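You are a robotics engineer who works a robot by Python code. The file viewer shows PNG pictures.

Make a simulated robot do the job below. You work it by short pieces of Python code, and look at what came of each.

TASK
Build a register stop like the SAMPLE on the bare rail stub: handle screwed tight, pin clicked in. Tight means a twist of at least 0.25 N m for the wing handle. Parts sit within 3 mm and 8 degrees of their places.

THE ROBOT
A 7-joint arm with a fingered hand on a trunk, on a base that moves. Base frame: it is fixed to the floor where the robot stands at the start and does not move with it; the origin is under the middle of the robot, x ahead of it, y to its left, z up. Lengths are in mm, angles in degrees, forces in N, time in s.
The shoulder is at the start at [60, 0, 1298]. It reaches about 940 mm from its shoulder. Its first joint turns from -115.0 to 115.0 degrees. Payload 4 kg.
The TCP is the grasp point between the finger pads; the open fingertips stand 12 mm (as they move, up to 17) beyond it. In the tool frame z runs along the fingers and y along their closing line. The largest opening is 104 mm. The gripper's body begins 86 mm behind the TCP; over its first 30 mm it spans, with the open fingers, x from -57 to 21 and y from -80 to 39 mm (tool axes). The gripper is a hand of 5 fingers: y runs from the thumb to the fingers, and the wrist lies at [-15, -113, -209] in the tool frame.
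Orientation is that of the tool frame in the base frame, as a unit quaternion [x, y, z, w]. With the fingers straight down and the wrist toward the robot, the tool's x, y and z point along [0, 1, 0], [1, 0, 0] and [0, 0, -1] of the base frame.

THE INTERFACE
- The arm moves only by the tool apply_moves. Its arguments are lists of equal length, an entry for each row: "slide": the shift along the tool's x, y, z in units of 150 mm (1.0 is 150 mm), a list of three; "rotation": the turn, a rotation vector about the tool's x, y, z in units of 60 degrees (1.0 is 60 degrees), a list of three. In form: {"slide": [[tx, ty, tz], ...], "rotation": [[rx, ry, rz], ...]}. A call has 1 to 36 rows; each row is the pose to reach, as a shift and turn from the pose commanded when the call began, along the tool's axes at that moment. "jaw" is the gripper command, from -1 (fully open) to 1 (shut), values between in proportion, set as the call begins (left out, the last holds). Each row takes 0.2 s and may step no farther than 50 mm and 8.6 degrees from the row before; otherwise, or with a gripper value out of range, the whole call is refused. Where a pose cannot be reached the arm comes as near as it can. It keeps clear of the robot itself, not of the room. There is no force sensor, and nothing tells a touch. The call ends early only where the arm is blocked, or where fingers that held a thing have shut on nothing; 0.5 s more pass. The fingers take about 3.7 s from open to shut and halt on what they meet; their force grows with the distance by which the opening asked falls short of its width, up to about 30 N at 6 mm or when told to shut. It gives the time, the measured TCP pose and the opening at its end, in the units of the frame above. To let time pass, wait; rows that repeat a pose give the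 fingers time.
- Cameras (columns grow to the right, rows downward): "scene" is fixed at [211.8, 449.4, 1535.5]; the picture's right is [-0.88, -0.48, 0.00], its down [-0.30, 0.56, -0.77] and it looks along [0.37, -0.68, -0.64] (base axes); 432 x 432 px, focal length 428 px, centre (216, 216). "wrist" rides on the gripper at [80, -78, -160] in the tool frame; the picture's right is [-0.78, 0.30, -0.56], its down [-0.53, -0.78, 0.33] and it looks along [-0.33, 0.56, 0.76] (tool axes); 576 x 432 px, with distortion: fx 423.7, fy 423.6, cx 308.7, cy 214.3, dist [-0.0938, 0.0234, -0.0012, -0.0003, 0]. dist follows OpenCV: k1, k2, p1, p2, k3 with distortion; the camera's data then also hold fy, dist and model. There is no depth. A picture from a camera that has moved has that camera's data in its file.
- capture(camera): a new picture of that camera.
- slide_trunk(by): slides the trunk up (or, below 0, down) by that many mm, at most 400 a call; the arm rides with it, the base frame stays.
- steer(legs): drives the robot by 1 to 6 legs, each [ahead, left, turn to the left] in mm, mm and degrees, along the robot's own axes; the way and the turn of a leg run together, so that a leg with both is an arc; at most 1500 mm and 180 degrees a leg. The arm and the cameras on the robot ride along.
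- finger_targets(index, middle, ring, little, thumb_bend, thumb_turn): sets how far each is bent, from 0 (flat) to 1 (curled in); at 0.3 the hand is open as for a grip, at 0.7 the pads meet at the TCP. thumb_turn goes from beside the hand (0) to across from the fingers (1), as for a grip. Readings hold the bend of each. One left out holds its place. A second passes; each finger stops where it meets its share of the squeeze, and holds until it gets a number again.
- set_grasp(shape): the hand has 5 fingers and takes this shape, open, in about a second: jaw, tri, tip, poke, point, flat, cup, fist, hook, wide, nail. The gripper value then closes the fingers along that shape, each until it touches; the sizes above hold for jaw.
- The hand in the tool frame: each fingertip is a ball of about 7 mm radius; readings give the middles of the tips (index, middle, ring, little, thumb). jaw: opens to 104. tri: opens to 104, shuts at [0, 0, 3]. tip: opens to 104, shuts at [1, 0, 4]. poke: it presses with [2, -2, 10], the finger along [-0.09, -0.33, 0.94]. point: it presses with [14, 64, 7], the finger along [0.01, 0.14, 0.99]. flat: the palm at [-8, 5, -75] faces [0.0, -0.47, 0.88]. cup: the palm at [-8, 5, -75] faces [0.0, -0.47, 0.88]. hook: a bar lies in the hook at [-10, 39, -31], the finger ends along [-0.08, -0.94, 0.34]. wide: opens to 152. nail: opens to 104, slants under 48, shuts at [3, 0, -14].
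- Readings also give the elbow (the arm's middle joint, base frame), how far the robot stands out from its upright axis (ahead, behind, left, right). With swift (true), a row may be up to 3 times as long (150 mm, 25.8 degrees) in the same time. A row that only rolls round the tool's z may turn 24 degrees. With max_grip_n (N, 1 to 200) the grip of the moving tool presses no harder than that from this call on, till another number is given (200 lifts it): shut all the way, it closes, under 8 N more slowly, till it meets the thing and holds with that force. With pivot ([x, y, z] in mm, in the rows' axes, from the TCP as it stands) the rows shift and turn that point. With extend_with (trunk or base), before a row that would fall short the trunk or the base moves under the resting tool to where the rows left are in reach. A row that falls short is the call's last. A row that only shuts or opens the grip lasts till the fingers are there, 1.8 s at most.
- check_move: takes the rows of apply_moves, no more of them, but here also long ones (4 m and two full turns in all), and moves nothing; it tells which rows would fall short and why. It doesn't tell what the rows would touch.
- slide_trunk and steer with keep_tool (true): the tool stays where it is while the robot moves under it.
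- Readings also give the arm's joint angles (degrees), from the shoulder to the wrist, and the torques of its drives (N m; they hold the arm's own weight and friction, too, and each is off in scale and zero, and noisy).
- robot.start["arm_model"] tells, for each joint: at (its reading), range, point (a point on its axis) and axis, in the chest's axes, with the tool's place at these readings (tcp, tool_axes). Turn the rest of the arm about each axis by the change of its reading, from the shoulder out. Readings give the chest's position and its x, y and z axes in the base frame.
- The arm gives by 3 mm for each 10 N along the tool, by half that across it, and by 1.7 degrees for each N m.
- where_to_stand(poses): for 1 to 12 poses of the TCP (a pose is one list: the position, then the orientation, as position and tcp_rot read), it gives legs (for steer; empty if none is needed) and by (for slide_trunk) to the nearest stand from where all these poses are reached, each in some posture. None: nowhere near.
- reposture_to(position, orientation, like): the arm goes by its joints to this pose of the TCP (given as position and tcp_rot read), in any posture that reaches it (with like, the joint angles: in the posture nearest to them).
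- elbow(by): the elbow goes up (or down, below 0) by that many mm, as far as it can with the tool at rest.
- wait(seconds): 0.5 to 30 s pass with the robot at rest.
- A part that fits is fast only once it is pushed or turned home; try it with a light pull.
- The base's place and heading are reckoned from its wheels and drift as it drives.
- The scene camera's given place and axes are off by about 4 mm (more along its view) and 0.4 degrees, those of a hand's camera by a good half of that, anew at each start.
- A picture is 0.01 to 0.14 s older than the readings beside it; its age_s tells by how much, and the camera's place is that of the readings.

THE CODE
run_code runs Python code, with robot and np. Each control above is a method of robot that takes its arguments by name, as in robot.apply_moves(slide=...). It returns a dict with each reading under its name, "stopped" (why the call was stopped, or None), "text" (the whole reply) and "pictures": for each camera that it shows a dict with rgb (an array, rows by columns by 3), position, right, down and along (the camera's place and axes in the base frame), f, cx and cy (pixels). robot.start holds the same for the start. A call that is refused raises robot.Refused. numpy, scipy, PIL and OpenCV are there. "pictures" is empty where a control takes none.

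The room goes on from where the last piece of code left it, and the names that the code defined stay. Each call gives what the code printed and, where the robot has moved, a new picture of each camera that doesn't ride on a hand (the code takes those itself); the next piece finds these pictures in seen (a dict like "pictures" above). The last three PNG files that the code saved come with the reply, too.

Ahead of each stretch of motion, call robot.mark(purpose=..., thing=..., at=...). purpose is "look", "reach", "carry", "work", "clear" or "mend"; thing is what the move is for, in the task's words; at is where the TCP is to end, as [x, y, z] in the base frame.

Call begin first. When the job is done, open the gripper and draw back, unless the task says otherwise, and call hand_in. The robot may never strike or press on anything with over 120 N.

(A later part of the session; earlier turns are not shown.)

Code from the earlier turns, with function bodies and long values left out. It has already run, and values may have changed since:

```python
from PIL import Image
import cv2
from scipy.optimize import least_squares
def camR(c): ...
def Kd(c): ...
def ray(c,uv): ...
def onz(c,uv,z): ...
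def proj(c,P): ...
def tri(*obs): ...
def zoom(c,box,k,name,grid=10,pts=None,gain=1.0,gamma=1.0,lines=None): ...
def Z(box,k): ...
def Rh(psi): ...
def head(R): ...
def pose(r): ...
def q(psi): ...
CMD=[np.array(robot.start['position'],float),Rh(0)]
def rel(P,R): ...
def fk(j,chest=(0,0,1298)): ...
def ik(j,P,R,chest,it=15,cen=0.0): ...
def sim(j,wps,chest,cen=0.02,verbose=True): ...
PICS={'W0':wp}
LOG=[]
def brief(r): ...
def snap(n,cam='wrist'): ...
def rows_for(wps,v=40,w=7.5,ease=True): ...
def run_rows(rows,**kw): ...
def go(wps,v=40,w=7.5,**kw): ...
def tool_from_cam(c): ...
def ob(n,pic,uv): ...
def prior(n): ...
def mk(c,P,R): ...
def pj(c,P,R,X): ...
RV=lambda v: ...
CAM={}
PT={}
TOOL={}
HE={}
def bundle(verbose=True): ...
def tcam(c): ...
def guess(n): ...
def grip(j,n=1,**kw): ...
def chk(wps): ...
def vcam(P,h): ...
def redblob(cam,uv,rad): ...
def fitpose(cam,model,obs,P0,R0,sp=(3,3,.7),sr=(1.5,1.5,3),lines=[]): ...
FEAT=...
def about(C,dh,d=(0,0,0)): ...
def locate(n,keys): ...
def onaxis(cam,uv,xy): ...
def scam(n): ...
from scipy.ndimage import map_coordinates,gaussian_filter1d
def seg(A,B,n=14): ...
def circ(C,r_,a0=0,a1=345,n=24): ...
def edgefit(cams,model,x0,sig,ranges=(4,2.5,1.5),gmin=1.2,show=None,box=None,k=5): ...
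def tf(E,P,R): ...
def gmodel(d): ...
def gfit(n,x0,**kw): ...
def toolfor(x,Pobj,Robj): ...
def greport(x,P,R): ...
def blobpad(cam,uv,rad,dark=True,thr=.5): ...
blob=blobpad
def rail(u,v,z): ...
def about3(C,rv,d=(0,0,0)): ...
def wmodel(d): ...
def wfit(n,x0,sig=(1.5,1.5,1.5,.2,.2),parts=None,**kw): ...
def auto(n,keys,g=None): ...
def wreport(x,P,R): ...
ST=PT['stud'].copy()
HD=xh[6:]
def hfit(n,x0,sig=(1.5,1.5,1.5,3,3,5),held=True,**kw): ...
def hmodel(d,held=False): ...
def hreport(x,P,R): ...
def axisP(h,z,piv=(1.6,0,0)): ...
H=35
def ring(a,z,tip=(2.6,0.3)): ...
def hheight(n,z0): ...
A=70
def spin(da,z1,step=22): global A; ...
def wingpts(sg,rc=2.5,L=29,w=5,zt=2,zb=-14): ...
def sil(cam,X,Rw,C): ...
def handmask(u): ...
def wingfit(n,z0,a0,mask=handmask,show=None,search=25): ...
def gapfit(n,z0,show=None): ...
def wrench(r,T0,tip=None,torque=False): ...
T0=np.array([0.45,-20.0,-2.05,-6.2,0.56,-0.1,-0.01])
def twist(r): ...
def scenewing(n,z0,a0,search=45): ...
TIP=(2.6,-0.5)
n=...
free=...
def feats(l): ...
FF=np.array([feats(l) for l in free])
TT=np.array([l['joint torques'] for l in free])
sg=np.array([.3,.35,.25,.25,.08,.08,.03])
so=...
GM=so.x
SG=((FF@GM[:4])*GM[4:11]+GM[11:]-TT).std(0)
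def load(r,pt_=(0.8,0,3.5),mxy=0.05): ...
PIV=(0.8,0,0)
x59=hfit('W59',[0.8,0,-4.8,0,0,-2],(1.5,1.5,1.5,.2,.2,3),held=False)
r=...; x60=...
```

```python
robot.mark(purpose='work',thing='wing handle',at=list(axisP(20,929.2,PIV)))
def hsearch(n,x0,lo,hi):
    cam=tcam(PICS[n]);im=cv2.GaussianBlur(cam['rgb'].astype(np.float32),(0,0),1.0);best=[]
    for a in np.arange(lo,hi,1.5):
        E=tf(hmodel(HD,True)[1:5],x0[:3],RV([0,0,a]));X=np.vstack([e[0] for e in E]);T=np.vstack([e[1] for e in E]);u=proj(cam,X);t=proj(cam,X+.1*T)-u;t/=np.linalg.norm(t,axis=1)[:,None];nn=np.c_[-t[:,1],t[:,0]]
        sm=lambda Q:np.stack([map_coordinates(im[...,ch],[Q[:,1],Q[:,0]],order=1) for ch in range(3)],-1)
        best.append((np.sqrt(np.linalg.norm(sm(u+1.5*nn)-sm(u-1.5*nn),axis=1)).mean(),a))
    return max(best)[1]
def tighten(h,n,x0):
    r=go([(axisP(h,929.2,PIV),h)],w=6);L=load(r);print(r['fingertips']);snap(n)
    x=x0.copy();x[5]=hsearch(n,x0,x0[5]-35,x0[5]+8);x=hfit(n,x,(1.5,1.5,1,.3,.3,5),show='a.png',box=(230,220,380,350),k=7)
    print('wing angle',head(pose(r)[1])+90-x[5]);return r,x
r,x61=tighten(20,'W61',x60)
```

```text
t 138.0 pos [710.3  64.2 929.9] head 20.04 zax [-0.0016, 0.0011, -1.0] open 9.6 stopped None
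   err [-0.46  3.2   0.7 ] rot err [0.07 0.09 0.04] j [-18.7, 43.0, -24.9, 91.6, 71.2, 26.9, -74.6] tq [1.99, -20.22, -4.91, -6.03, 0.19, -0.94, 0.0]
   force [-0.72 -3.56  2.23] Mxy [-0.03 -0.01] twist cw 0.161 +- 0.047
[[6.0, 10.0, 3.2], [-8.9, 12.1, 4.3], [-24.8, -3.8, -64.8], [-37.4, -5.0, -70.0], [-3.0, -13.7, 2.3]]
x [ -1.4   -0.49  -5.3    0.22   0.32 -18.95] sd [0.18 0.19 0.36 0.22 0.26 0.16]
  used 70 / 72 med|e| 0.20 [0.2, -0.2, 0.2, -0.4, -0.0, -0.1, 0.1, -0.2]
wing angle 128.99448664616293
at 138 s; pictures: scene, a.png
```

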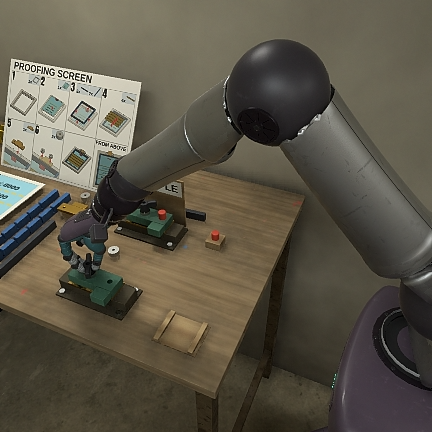

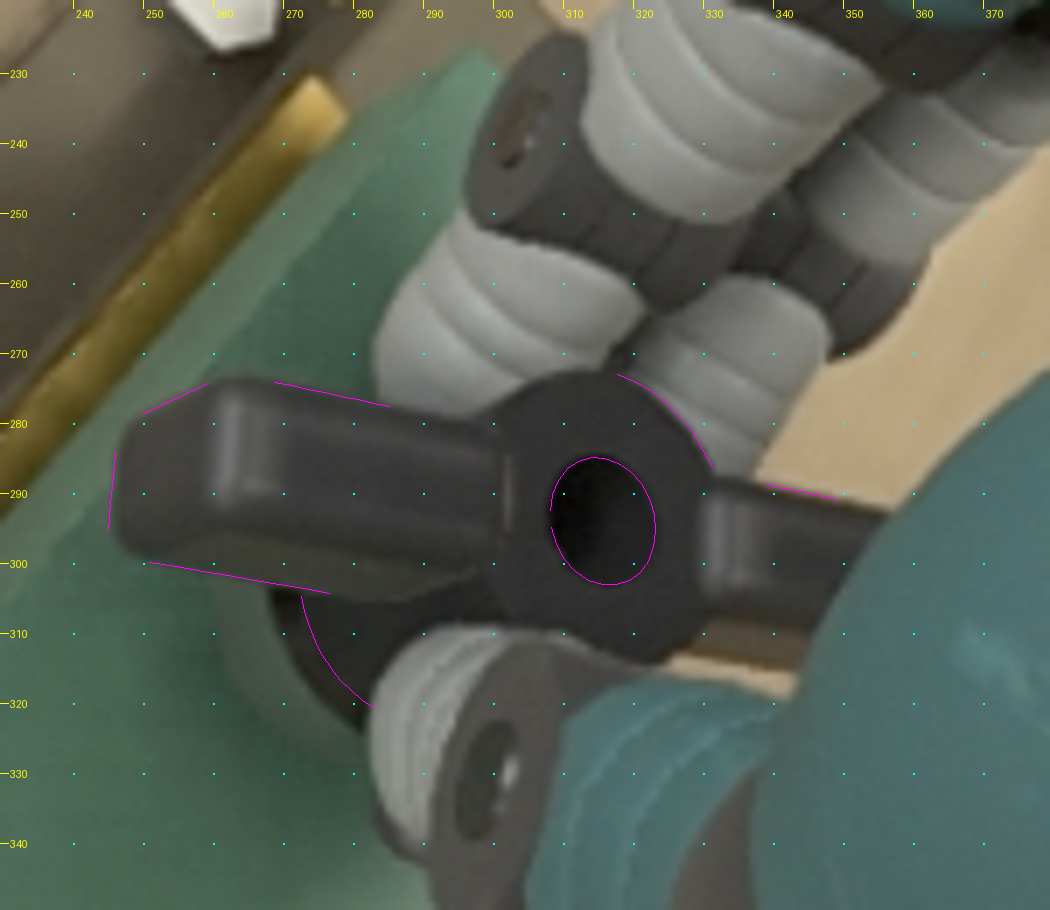

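```python
r,x62=tighten(-5,'W62',x61)
```

```text
t 139.7 pos [711.5  65.4 929.9] head -4.46 zax [0.0058, 0.0026, -1.0] open 9.7 stopped None
   err [1.09 4.36 0.7 ] rot err [ 0.15 -0.33  0.54] j [-35.3, 46.5, -40.7, 93.9, 64.5, 19.2, -38.3] tq [3.32, -18.63, -8.13, -4.48, -0.23, -1.54, 0.04]
   force [-1.79 -5.49  2.76] Mxy [-0.02 -0.  ] twist cw 0.302 +- 0.052
[[7.0, 9.0, 3.6], [-11.2, 12.2, 3.6], [-24.8, -3.8, -64.8], [-37.4, -5.0, -70.0], [-2.7, -14.1, 2.4]]
x [ -2.48  -0.29  -5.13   0.54   0.26 -18.93] sd [0.18 0.18 0.35 0.22 0.26 0.16]
  used 69 / 72 med|e| 0.14 [0.1, -0.2, 0.2, -0.3, 0.1, -0.0, 0.2, -0.1]
wing angle 104.46807844535198
at 140 s; pictures: scene, a.png
```

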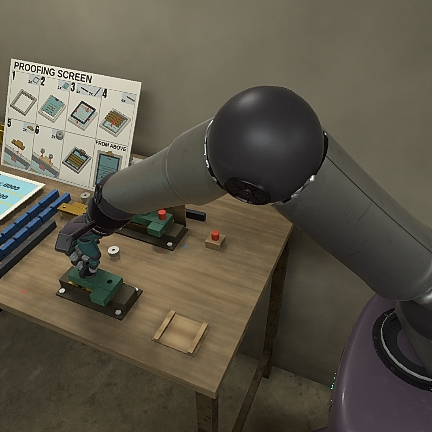

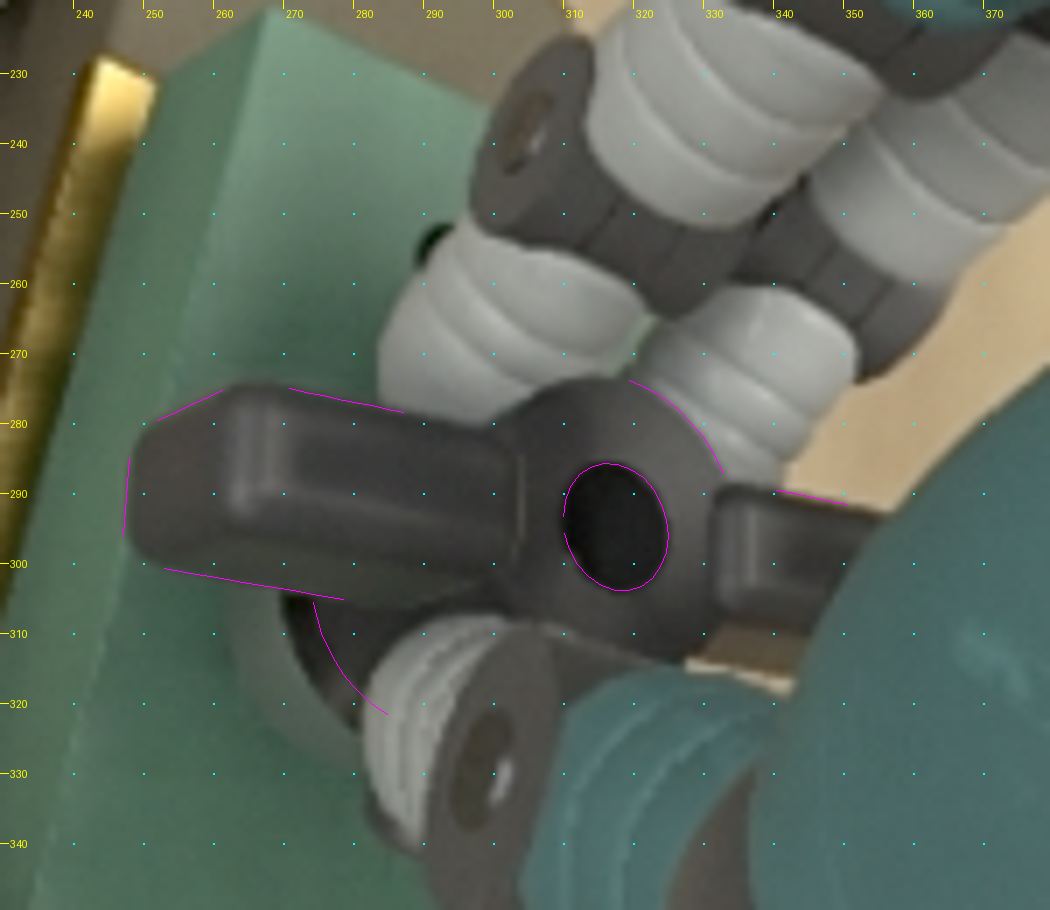

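```python
PIV=(-0.8,0,0)
robot.mark(purpose='work',thing='wing handle',at=list(axisP(-27,929.2,PIV)))
r,x63=tighten(-27,'W63',x62)
```

```text
t 141.4 pos [712.   65.  928.8] head -26.66 zax [0.0055, -0.0013, -1.0] open 8.7 stopped None
   err [ 1.15  2.38 -0.4 ] rot err [-0.08 -0.32  0.34] j [-51.6, 60.8, -63.7, 90.8, 57.3, 29.5, 2.0] tq [0.64, -18.34, -8.06, -2.49, -0.23, -0.51, 0.08]
   force [-3.19 -1.02  1.31] Mxy [-0.   -0.02] twist cw 0.232 +- 0.052
[[7.0, 9.0, 3.6], [-7.0, 12.6, 4.1], [-24.8, -3.8, -64.8], [-37.4, -5.0, -70.0], [-2.7, -14.2, 1.4]]
x [ -2.19  -0.09  -4.76   0.86   0.05 -28.2 ] sd [0.19 0.19 0.38 0.23 0.27 0.15]
  used 69 / 72 med|e| 0.23 [0.1, -0.3, 0.9, -0.3, -0.1, -0.3, -0.1, -0.2]
wing angle 91.5386150435174
at 141 s; pictures: scene, a.png
```

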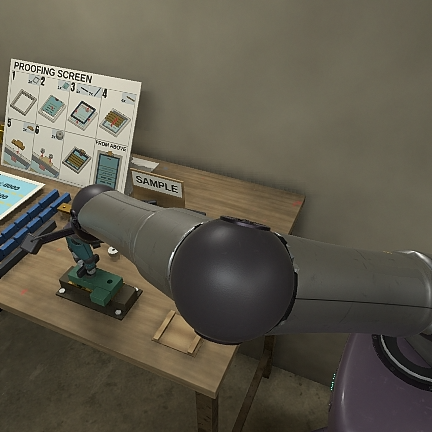

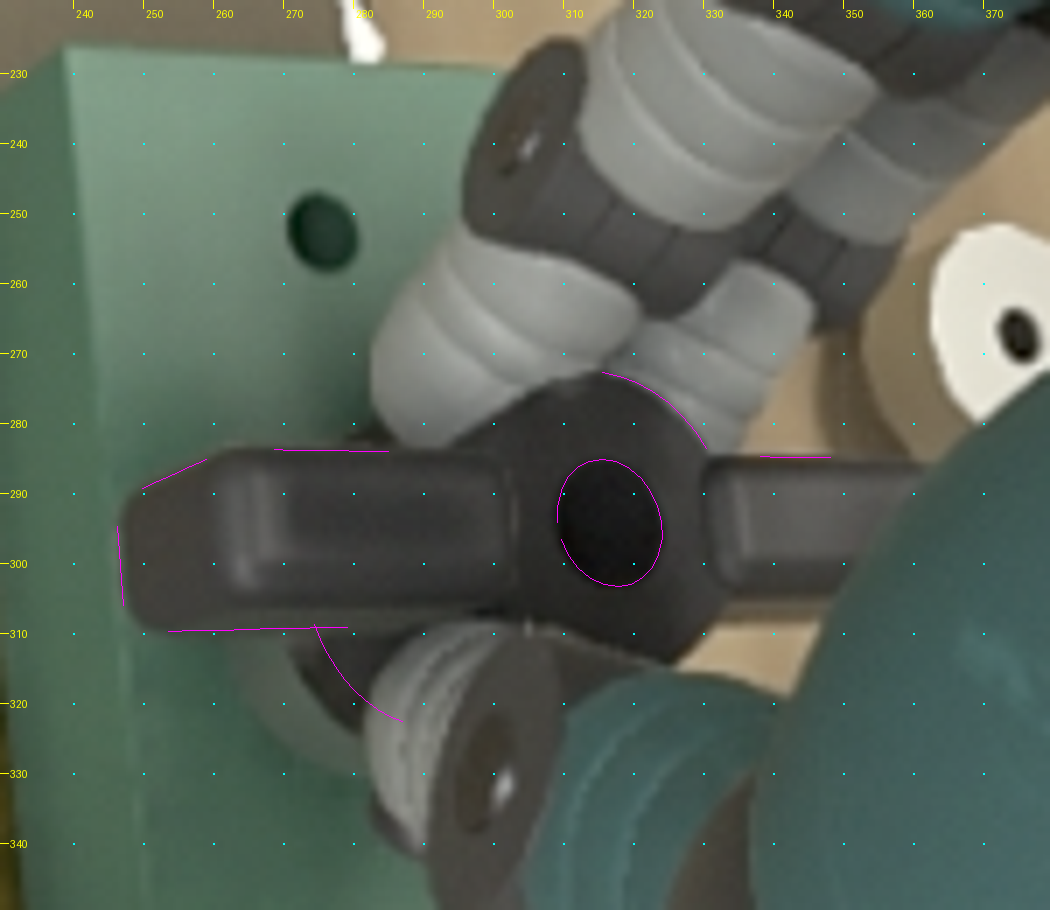

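```python
PIV=(-0.2,0,0)
robot.mark(purpose='work',thing='wing handle',at=list(axisP(-52,929.2,PIV)))
r,x64=tighten(-52,'W64',x63)
```

```text
t 143.1 pos [713.2  66.1 929.6] head -51.10 zax [0.0057, 0.002, -1.0] open 8.5 stopped None
   err [2.56 3.99 0.4 ] rot err [ 0.11 -0.33  0.9 ] j [-55.7, 73.9, -76.9, 82.4, 50.0, 47.8, 38.4] tq [1.91, -19.46, -10.18, 0.2, -1.36, 0.67, 0.18]
   force [-7.38 -1.92  4.08] Mxy [-0.    0.02] twist cw 0.566 +- 0.048
[[8.5, 6.1, 2.0], [-6.7, 14.8, 4.4], [-24.8, -3.8, -64.8], [-37.4, -5.0, -70.0], [-4.5, -13.1, 2.0]]
x [ -3.81   0.95  -4.21   0.57   0.08 -41.29] sd [0.2  0.2  0.39 0.23 0.28 0.2 ]
  used 56 / 72 med|e| 0.16 [0.1, 0.5, -0.5, -0.2, -2.3, -0.0, -0.1, 0.1]
wing angle 80.19228391880017
at 143 s; pictures: scene, a.png
```

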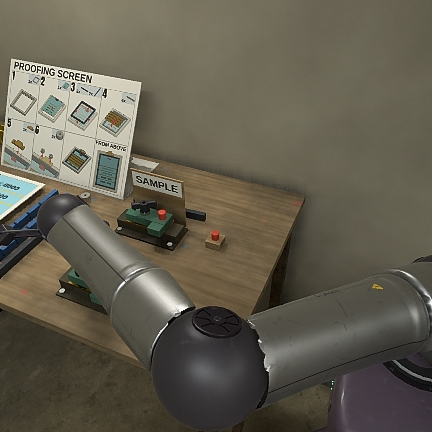

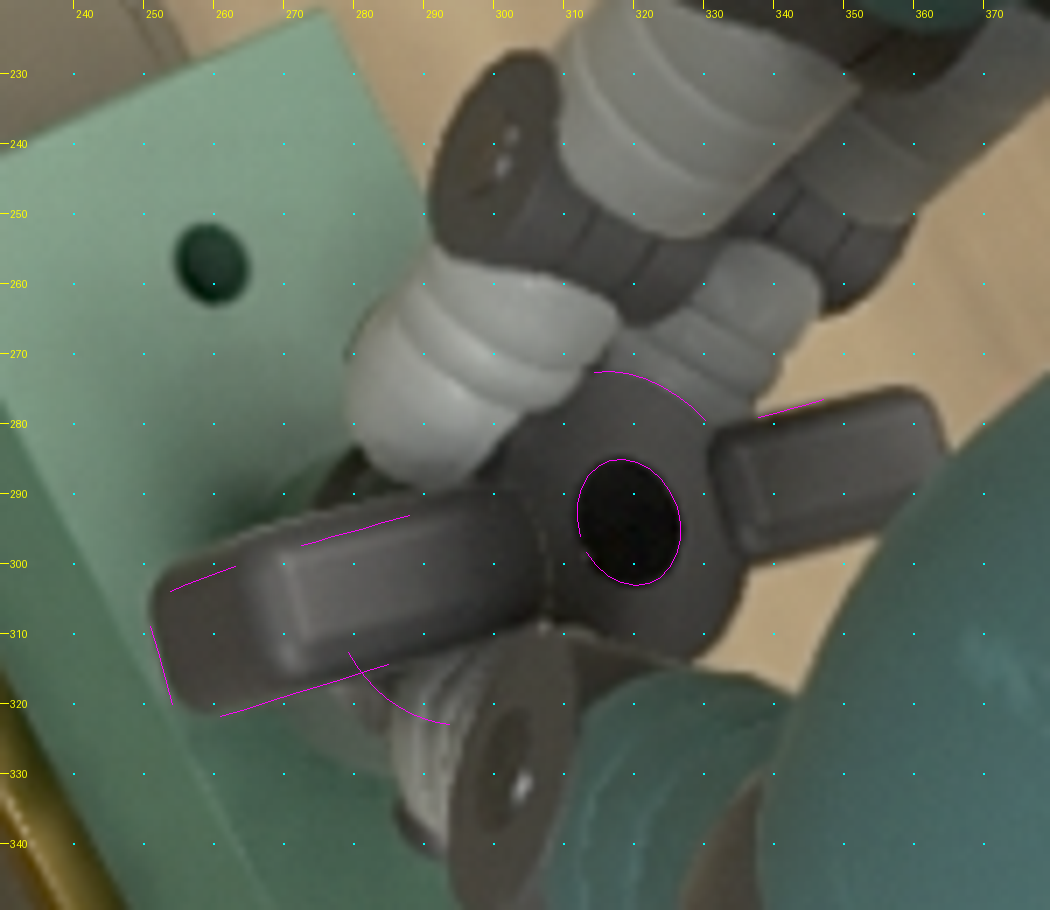

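```python
path=[((630,-40,975),-25),((570,-150,945),12),((561.3,-181.5,918),22)]
t=chk([(CMD[0]+[0,0,36],-48)]+path+[((561.3,-181.5,884),22),((561.3,-181.5,925),22),((610,-40,955),55),((665,60,945),85),((665,60,917),85)]);print(t)
if t.startswith('every'):
    robot.mark(purpose='clear',thing='wing handle',at=list(CMD[0]+[0,0,36]))
    r=grip(0.15);load(r)
    r=go([(CMD[0]+[0,0,36],-48)],v=20);snap('W65')
    robot.mark(purpose='reach',thing='pin',at=[561.8,-180.9,884])
    r=go(path,jaw=0.3);snap('W66');snap('S66','scene');print(r['fingertips'])
    Image.fromarray(PICS['W65']['rgb']).resize((1152,864),Image.LANCZOS).save('a.png')
    Image.fromarray(PICS['W66']['rgb']).resize((1152,864),Image.LANCZOS).save('b.png')
```

```text
every row is in reach
fingertips at the last pose, as now bent (base frame): [[658.0, 68.0, 915.0], [673.0, 75.0, 912.0], [690.0, 55.0, 982.0], [701.0, 53.0, 987.0], [668.0, 48.0, 915.0]]
t 145.1 pos [710.4  63.7 929.9] head -52.08 zax [-0.0006, 0.0019, -1.0] open 45.0 stopped None
   err [-0.24  1.59  0.7 ] rot err [ 0.11  0.04 -0.08] j [-55.7, 75.0, -78.0, 82.0, 51.0, 49.4, 38.5] tq [0.96, -18.83, -8.45, -2.3, -0.35, -0.71, 0.01]
[[9.0, 29.2, 3.7], [-7.4, 30.5, 3.8], [-24.9, -7.8, -55.1], [-36.1, -8.3, -61.8], [0.2, -29.8, 3.3]]
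   force [ 1.18 -0.4  -1.6 ] Mxy [0.   0.01] twist cw -0.016 +- 0.048
t 146.2 pos [710.1  64.5 964.7] head -47.91 zax [-0.0011, -0.0026, -1.0] open 45.0 stopped None
   err [-0.54  2.39 -0.5 ] rot err [-0.15  0.07  0.09] j [-56.1, 70.2, -78.6, 83.1, 49.4, 49.0, 33.0] tq [0.16, -19.46, -8.79, -2.53, -0.45, -0.66, -0.05]
t 149.4 pos [ 563.6 -181.3  916.7] head 21.92 zax [-0.0044, 0.0006, -1.0] open 36.3 stopped None
   err [ 2.3  0.2 -1.3] rot err [ 0.03  0.25 -0.08] j [13.7, 36.9, -26.5, 106.7, 77.5, 45.9, -115.6] tq [-0.22, -15.6, -1.7, -4.72, 0.66, 0.31, 0.02]
[[9.0, 24.5, 3.9], [-8.4, 24.4, 3.7], [-25.3, -6.9, -55.6], [-36.1, -8.3, -61.8], [0.0, -26.6, 3.1]]
at 149 s; pictures: scene, a.png, b.png
```

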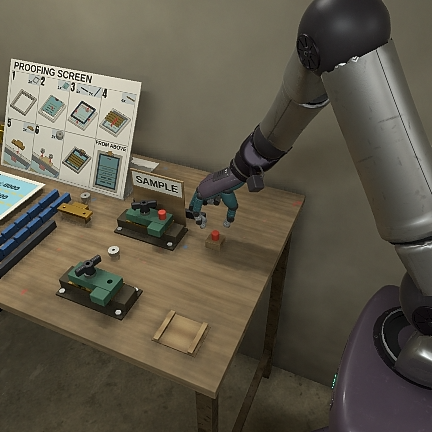

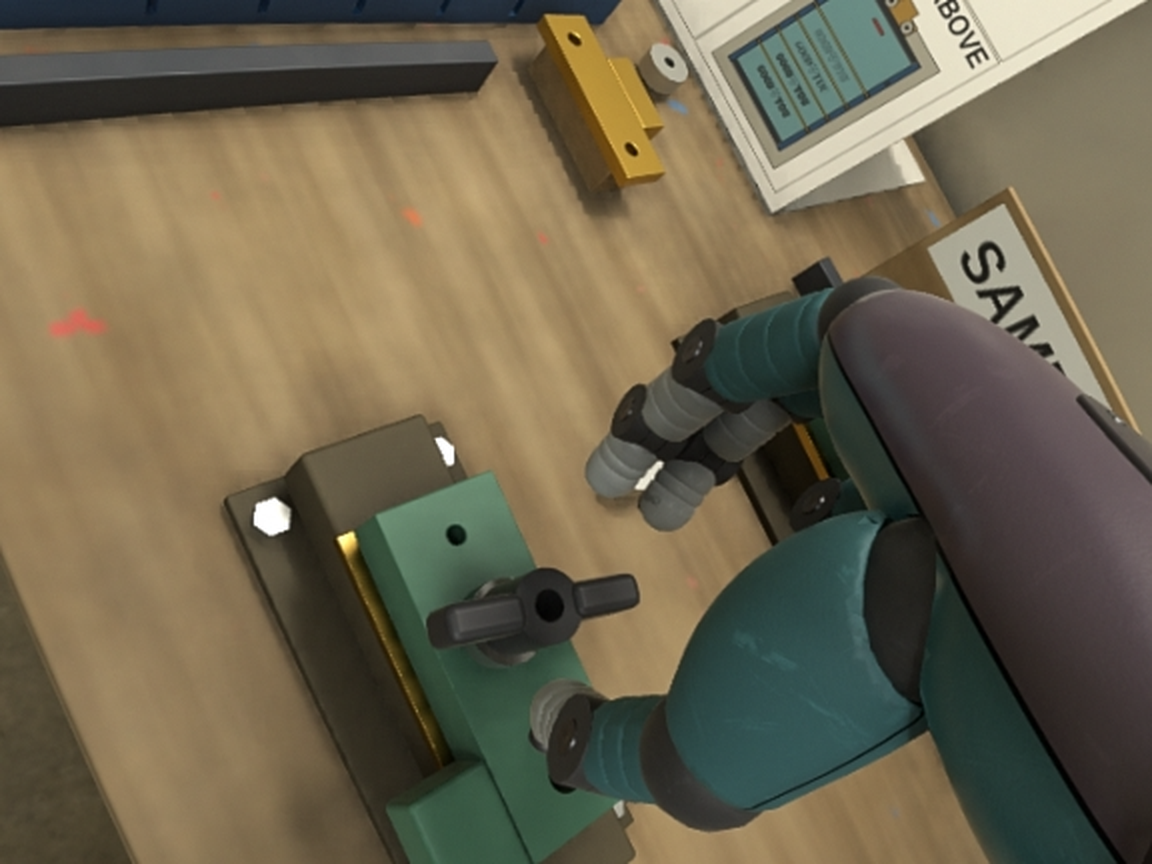

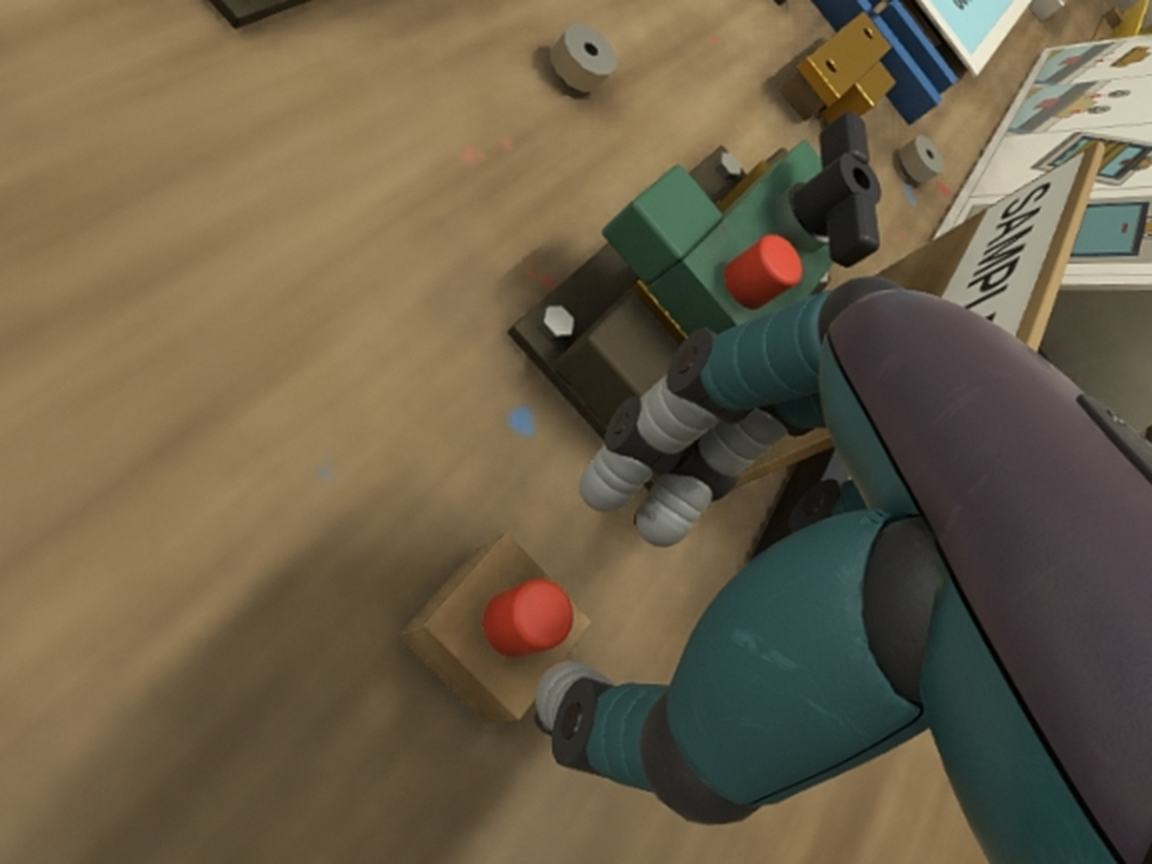

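```python
FEAT['sbolt1']=(14,False);FEAT['shandle']=(9,True)
auto('W66',['sbolt1','nut','shandle']);auto('W65',['bolt3','spot1','spot2'])
bundle(False);ST=PT['stud'].copy()
def cylsil(Cc,top,axis,R_,Hh,rc=1.5,half=80):
    # silhouette of a rounded cylinder; axis points from top face into the body
    axis=axis/np.linalg.norm(axis);d=Cc-top;e1=d-axis*(d@axis);e1/=np.linalg.norm(e1);e2=np.cross(axis,e1);E=[]
    for h,a0,sgn in ((rc,180,-1),(Hh-rc,0,1)):
        t=np.radians(np.linspace(a0-half,a0+half,20));rad=np.outer(np.cos(t),e1)+np.outer(np.sin(t),e2);T=-np.outer(np.sin(t),e1)+np.outer(np.cos(t),e2)
        X=top+axis*h+(R_-rc)*rad;n=np.cross(T,X-Cc);n/=np.linalg.norm(n,axis=1)[:,None];n*=np.sign((n*rad).sum(1))[:,None];E.append((X+rc*n,T))
    for s_ in (1,-1):E.append(seg(top+axis*4+s_*R_*e2,top+axis*(Hh-4)+s_*R_*e2,5))
    return E
cams=[CAM['W66'],CAM['W29'],CAM['W3']];dn=np.array([0,0,-1.])
xp=edgefit(cams,lambda x,i:cylsil(cams[i]['position'],x[:3],dn,x[3],x[4]),[*PT['pin'],9.5,17],[2,2,2,1,2],show='a.png',box=(190,250,310,370),k=8)
cams=[CAM['W66'],CAM['W11'],CAM['W12']]
xs=edgefit(cams,lambda x,i:cylsil(cams[i]['position'],x[:3],dn,x[3],x[4]),[*PT['spin'],xp[3],xp[4]],[2,2,2,1,2],show='b.png',box=(340,100,430,170),k=8)
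print(PT['blk1'],PT['blk2'],PT['blk3'],PT['sock'],PT['shandle'],TOOL['W66'][0])
u=proj(CAM['W65'],[ST[0],ST[1],934])[0];print('handle top',onaxis(CAM['W65'],blob(PICS['W65'],u,14)[0],ST))
xw=wingfit('W65',934,80,mask=lambda u:u[:,0]>330)
print('gs',onz(CAM['W65'],blob(PICS['W65'],(228,267),10,thr=.7)[0],904.3),PT['gs'])
```

```text
sbolt1 [278.93 159.98] [-0.92 -0.03] [12.28 16.27] True
nut [295.09  24.16] [-0.43 -0.13] [4.12 7.43] True
shandle [430.17  88.67] [-0.79 -0.43] [ 5.35 11.56] True
bolt3 [135.39 257.95] [-0.52 -0.37] [17.43 18.64] True
spot1 [205.77 107.91] [-0.77 -0.37] None True
spot2 [270.94 118.82] [-0.58 -0.22] None True
cost 74.8 dof 338 handeye [ 2.22 -0.36  0.66 -0.08 -0.03  0.09] sd [0.3  0.26 1.85 0.06 0.05 0.05]
x [ 562.06 -181.03  886.81    8.99   18.66] sd [0.08 0.03 0.14 0.03 0.17]
  used 50 / 50 med|e| 0.27 [0.0, -0.0, -0.3, -0.4]
  used 50 / 50 med|e| 0.11 [-0.1, 0.2, -0.1, -0.1]
  used 50 / 50 med|e| 0.42 [0.1, -0.4, 0.5, 0.3]
x [ 683.44 -150.14  923.      8.82   18.65] sd [0.05 0.05 0.07 0.05 0.12]
  used 49 / 50 med|e| 0.12 [0.0, 0.2, -0.1, -0.1]
  used 49 / 50 med|e| 0.20 [0.2, -0.3, 0.1, 0.1]
  used 49 / 50 med|e| 0.11 [-0.1, 0.0, -0.2, -0.3]
[ 577.95 -161.78  869.77] [ 542.13 -164.91  869.96] [ 545.11 -200.45  869.96] [664.47  60.16 904.32] [ 729.34 -146.19  935.2 ] [ 563.82 -181.25  917.18]
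handle top [710.66  62.81 933.73]
x [933.88  78.69] sd [0.16 0.12]
  used 54 / 54 med|e| 0.55 [-0.7, -0.2]
gs [738.28  65.13 904.3 ] [738.37  64.98 904.4 ]
at 149 s; pictures: a.png, b.png
```

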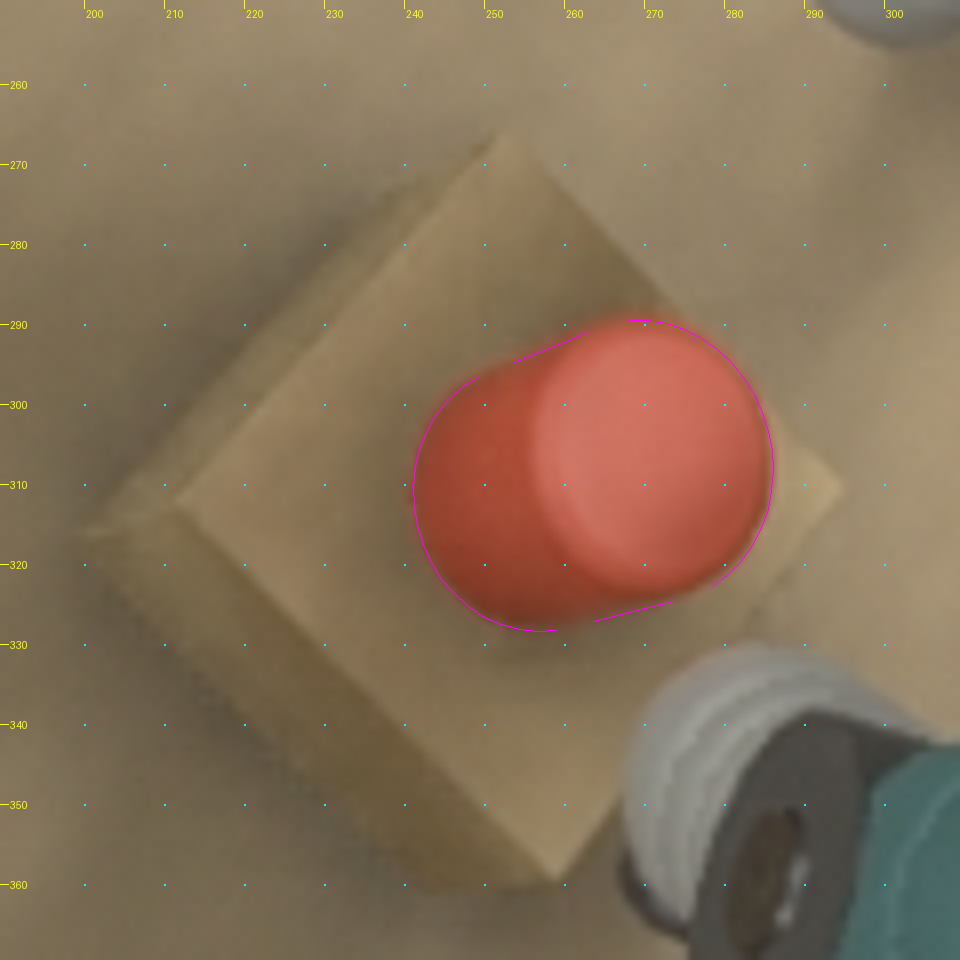

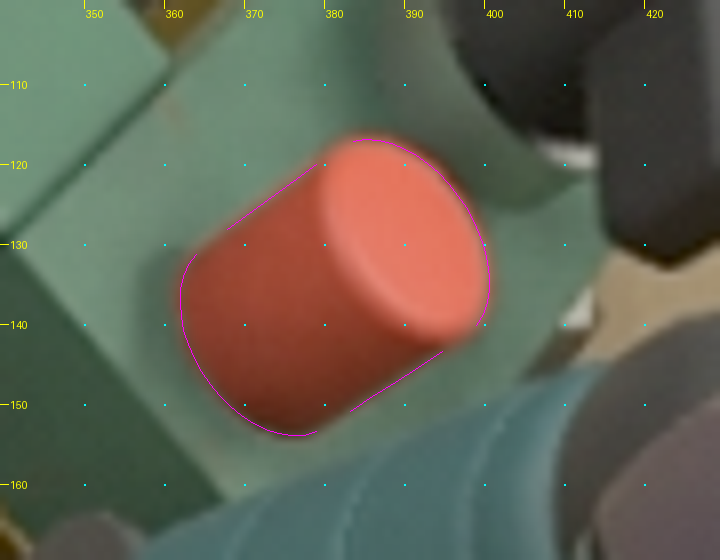

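```python
def pax(x): return RV([x[3],x[4],0])[:,2]
r=go([((560.3,-181.9,884.2),22)],v=14,jaw=0.42);load(r);snap('W67')
x67=edgefit(tcam(PICS['W67']),lambda x:cylsil(HE['t'],x[:3],pax(x),8.95,18.6),[0.3,0,-3.3,0,0],[1.5,1.5,.6,.3,.3]);print(prior('W67')[0])
if np.hypot(x67[0],x67[1])<1.8:
    r=grip(1,max_grip_n=16);load(r);snap('W68')
    robot.mark(purpose='carry',thing='pin',at=[664.5,60.2,919])
    r=go([(CMD[0]+[0,0,32],22)],v=9);load(r);snap('W69');snap('S69','scene');print(r['fingertips'])
    zoom(PICS['W68'],(240,230,360,350),8,'a.png',gamma=.7);zoom(PICS['W69'],(240,230,360,350),8,'b.png',gamma=.7,lines=[proj(tcam(PICS['W69']),e[0]) for e in cylsil(HE['t'],x67[:3],pax(x67),8.95,18.6)])
    zoom(scam('S69'),(185,195,245,255),12,'c.png',gamma=.7)
```

```text
t 150.7 pos [ 560.8 -180.2  882.6] head 21.92 zax [-0.0072, 0.0, -1.0] open 31.3 stopped None
   err [ 0.5  1.7 -1.6] rot err [ 0.    0.41 -0.08] j [15.1, 41.2, -24.9, 107.2, 83.4, 44.9, -122.2] tq [-0.11, -16.45, -2.35, -4.15, 0.63, 0.55, -0.03]
   force [-0.11  0.15 -0.06] Mxy [ 0.   -0.03] twist cw -0.018 +- 0.043
x [-0.64  0.61 -4.32  0.09 -0.01] sd [0.2  0.19 0.36 0.27 0.27]
  used 49 / 50 med|e| 0.13 [0.0, 0.0, -0.2, 0.3]
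[ 560.71 -180.16  882.95]
t 152.5 pos [ 560.8 -180.2  882.7] head 21.92 zax [-0.0056, -0.0011, -1.0] open 11.6 stopped None
   err [ 0.5  1.7 -1.5] rot err [-0.06  0.32 -0.08] j [15.0, 41.2, -25.0, 107.3, 83.5, 44.9, -122.3] tq [0.36, -16.81, -2.07, -4.57, 0.53, 0.47, 0.0]
[[7.3, 9.5, 3.2], [-8.4, 11.4, 3.5], [-25.1, -7.4, -61.7], [-35.8, -8.0, -67.6], [0.0, -14.2, 2.0]]
   force [ 0.12 -0.07  0.07] Mxy [-0.    0.01] twist cw -0.012 +- 0.043
t 154.0 pos [ 560.2 -181.5  916.9] head 21.92 zax [-0.0044, 0.0006, -1.0] open 10.2 stopped None
   err [-0.1  0.4  0.7] rot err [ 0.03  0.25 -0.08] j [13.6, 36.9, -26.8, 107.2, 78.0, 46.0, -116.3] tq [0.07, -16.64, -2.36, -5.2, 0.5, 0.48, 0.04]
   force [-0.8  -0.01  1.75] Mxy [-0.01  0.02] twist cw -0.002 +- 0.043
[[8.6, 8.6, 4.3], [-7.9, 11.1, 4.3], [-25.2, -4.1, -65.3], [-37.1, -5.7, -71.5], [0.6, -12.8, 3.2]]
at 154 s; pictures: scene, a.png, b.png, c.png
```

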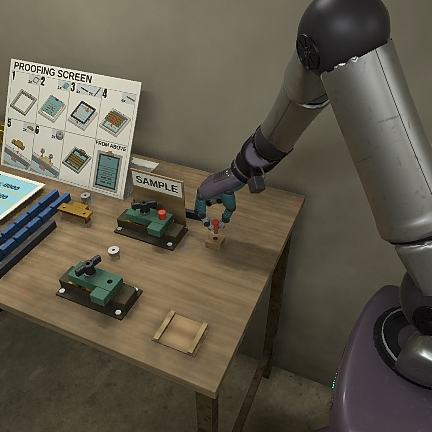

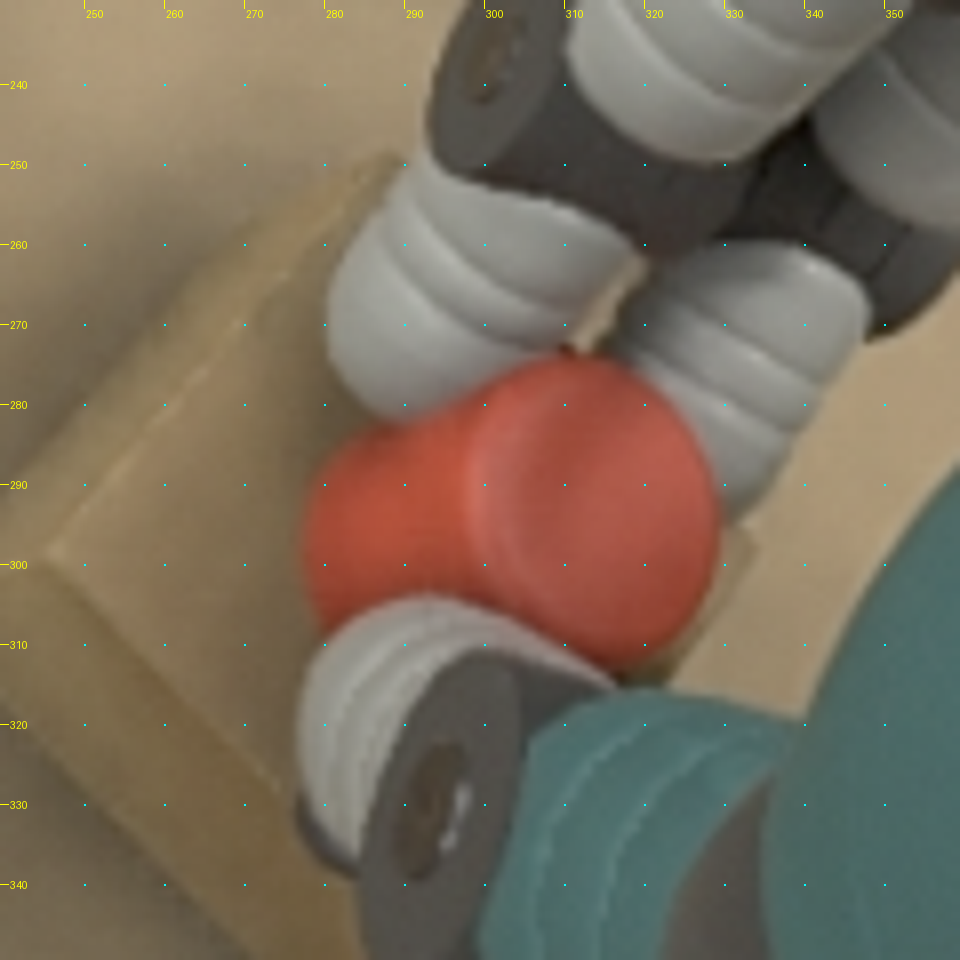

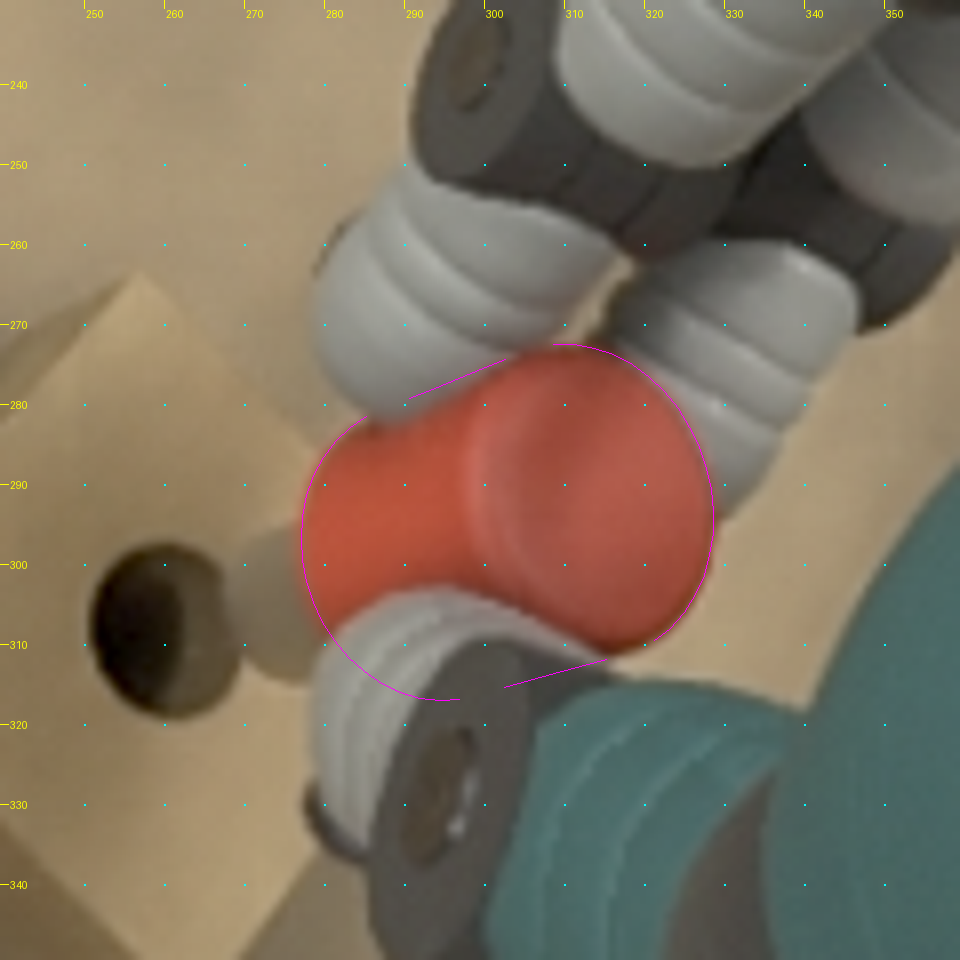

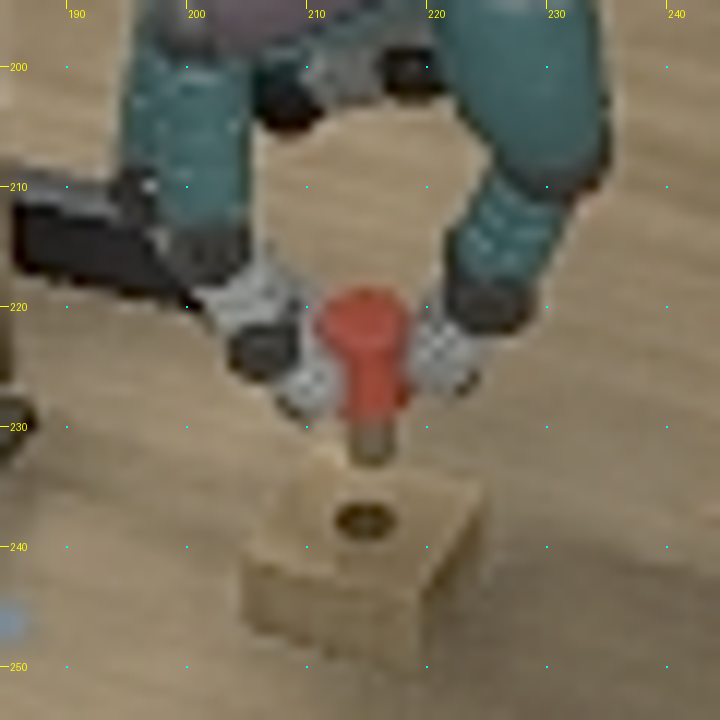

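```python
def pmodel(x,L=None):
    ax=pax(x);E=cylsil(HE['t'],x[:3],ax,8.95,18.6);S_=cylsil(HE['t'],x[:3]+ax*18,ax,4.95,L if L else x[5],rc=0.8,half=75)
    return [E[0],E[1],S_[1]]
def pfit(n,x0,sig=(1.5,1.5,.5,3,3,.05),**kw):
    cam=tcam(PICS[n]);E=pmodel(np.array(x0,float));u=proj(cam,E[1][0]);m=(u[:,1]<306)&(u[:,0]<286)
    def mm(x):
        E=pmodel(x);return [E[0],(E[1][0][m],E[1][1][m]),E[2]]
    return edgefit(cam,mm,x0,sig,gmin=.8,**kw)
def preport(x,P,R):
    T=P+R@x[:3];ax=R@pax(x);tip=T+ax*(18+x[5]);print('pin top',T,'tip off',tip-PT['sock'],'axis',np.round(ax,3).tolist());return tip
x69=pfit('W69',[*x67,16],(1.5,1.5,.4,3,1,2))
SK=PT['sock'].copy();H=85
Pt=np.array([SK[0]-1.0,SK[1]-2.6,940.5])-Rh(H)@((x69[:3]+pax(x69)*34)*[1,1,0])
path=[((570,-150,935),30),((615,-30,950),60),((655,45,948),82),(Pt,H)]
t=chk(path+[(Pt-[0,0,28],H)]);print(t)
if t.startswith('every'):
    r=go(path,v=35);load(r);snap('W70');snap('S70','scene')
    x70=pfit('W70',x69,show='a.png',box=(230,240,350,350),k=8);P,R=locate('W70',['bolt2']);tip=preport(x70,P,R)
    Image.fromarray(PICS['W70']['rgb']).resize((1152,864),Image.LANCZOS).save('b.png')
    zoom(scam('S70'),(70,235,150,315),12,'c.png',gamma=.7,pts=proj(CAM['S0'],[SK,tip]))
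```

```text
x [-0.71  0.57 -4.53  1.72  0.72 15.9 ] sd [0.25 0.25 0.35 0.64 0.64 0.53]
  used 50 / 51 med|e| 0.12 [0.0, 0.1, 0.0]
every row is in reach
fingertips at the last pose, as now bent (base frame): [[655.0, 69.0, 908.0], [672.0, 69.0, 908.0], [688.0, 53.0, 977.0], [700.0, 50.0, 983.0], [662.0, 46.0, 910.0]]
t 156.6 pos [663.4  60.3 939.4] head 84.96 zax [-0.0019, 0.0021, -1.0] open 9.6 stopped None
   err [ 0.18  2.26 -1.1 ] rot err [ 0.12  0.11 -0.04] j [-3.5, 48.4, -15.3, 76.2, 53.2, 69.6, -117.6] tq [0.01, -20.5, -1.57, -6.34, 0.68, 0.51, 0.03]
   force [-0.31 -0.36  0.61] Mxy [-0.01  0.02] twist cw -0.006 +- 0.044
x [-0.97  0.26 -4.52  1.73  1.23 15.9 ] sd [0.24 0.24 0.39 0.27 0.27 0.05]
  used 50 / 51 med|e| 0.08 [0.0, -0.1, 0.0]
bolt2 [170.52 359.14] [ 0.08 -0.51] [19.9  21.27] True
tool W70 [663.63  59.62 939.97] head 84.93 corr [ 0.05 -0.23 -0.02 -0.01 -0.    0.  ] cost 0.1
pin top [664.63  59.78 944.49] tip off [-0.71 -1.23  6.29] axis [-0.026, -0.025, -0.999]
at 157 s; pictures: scene, a.png, b.png, c.png
```

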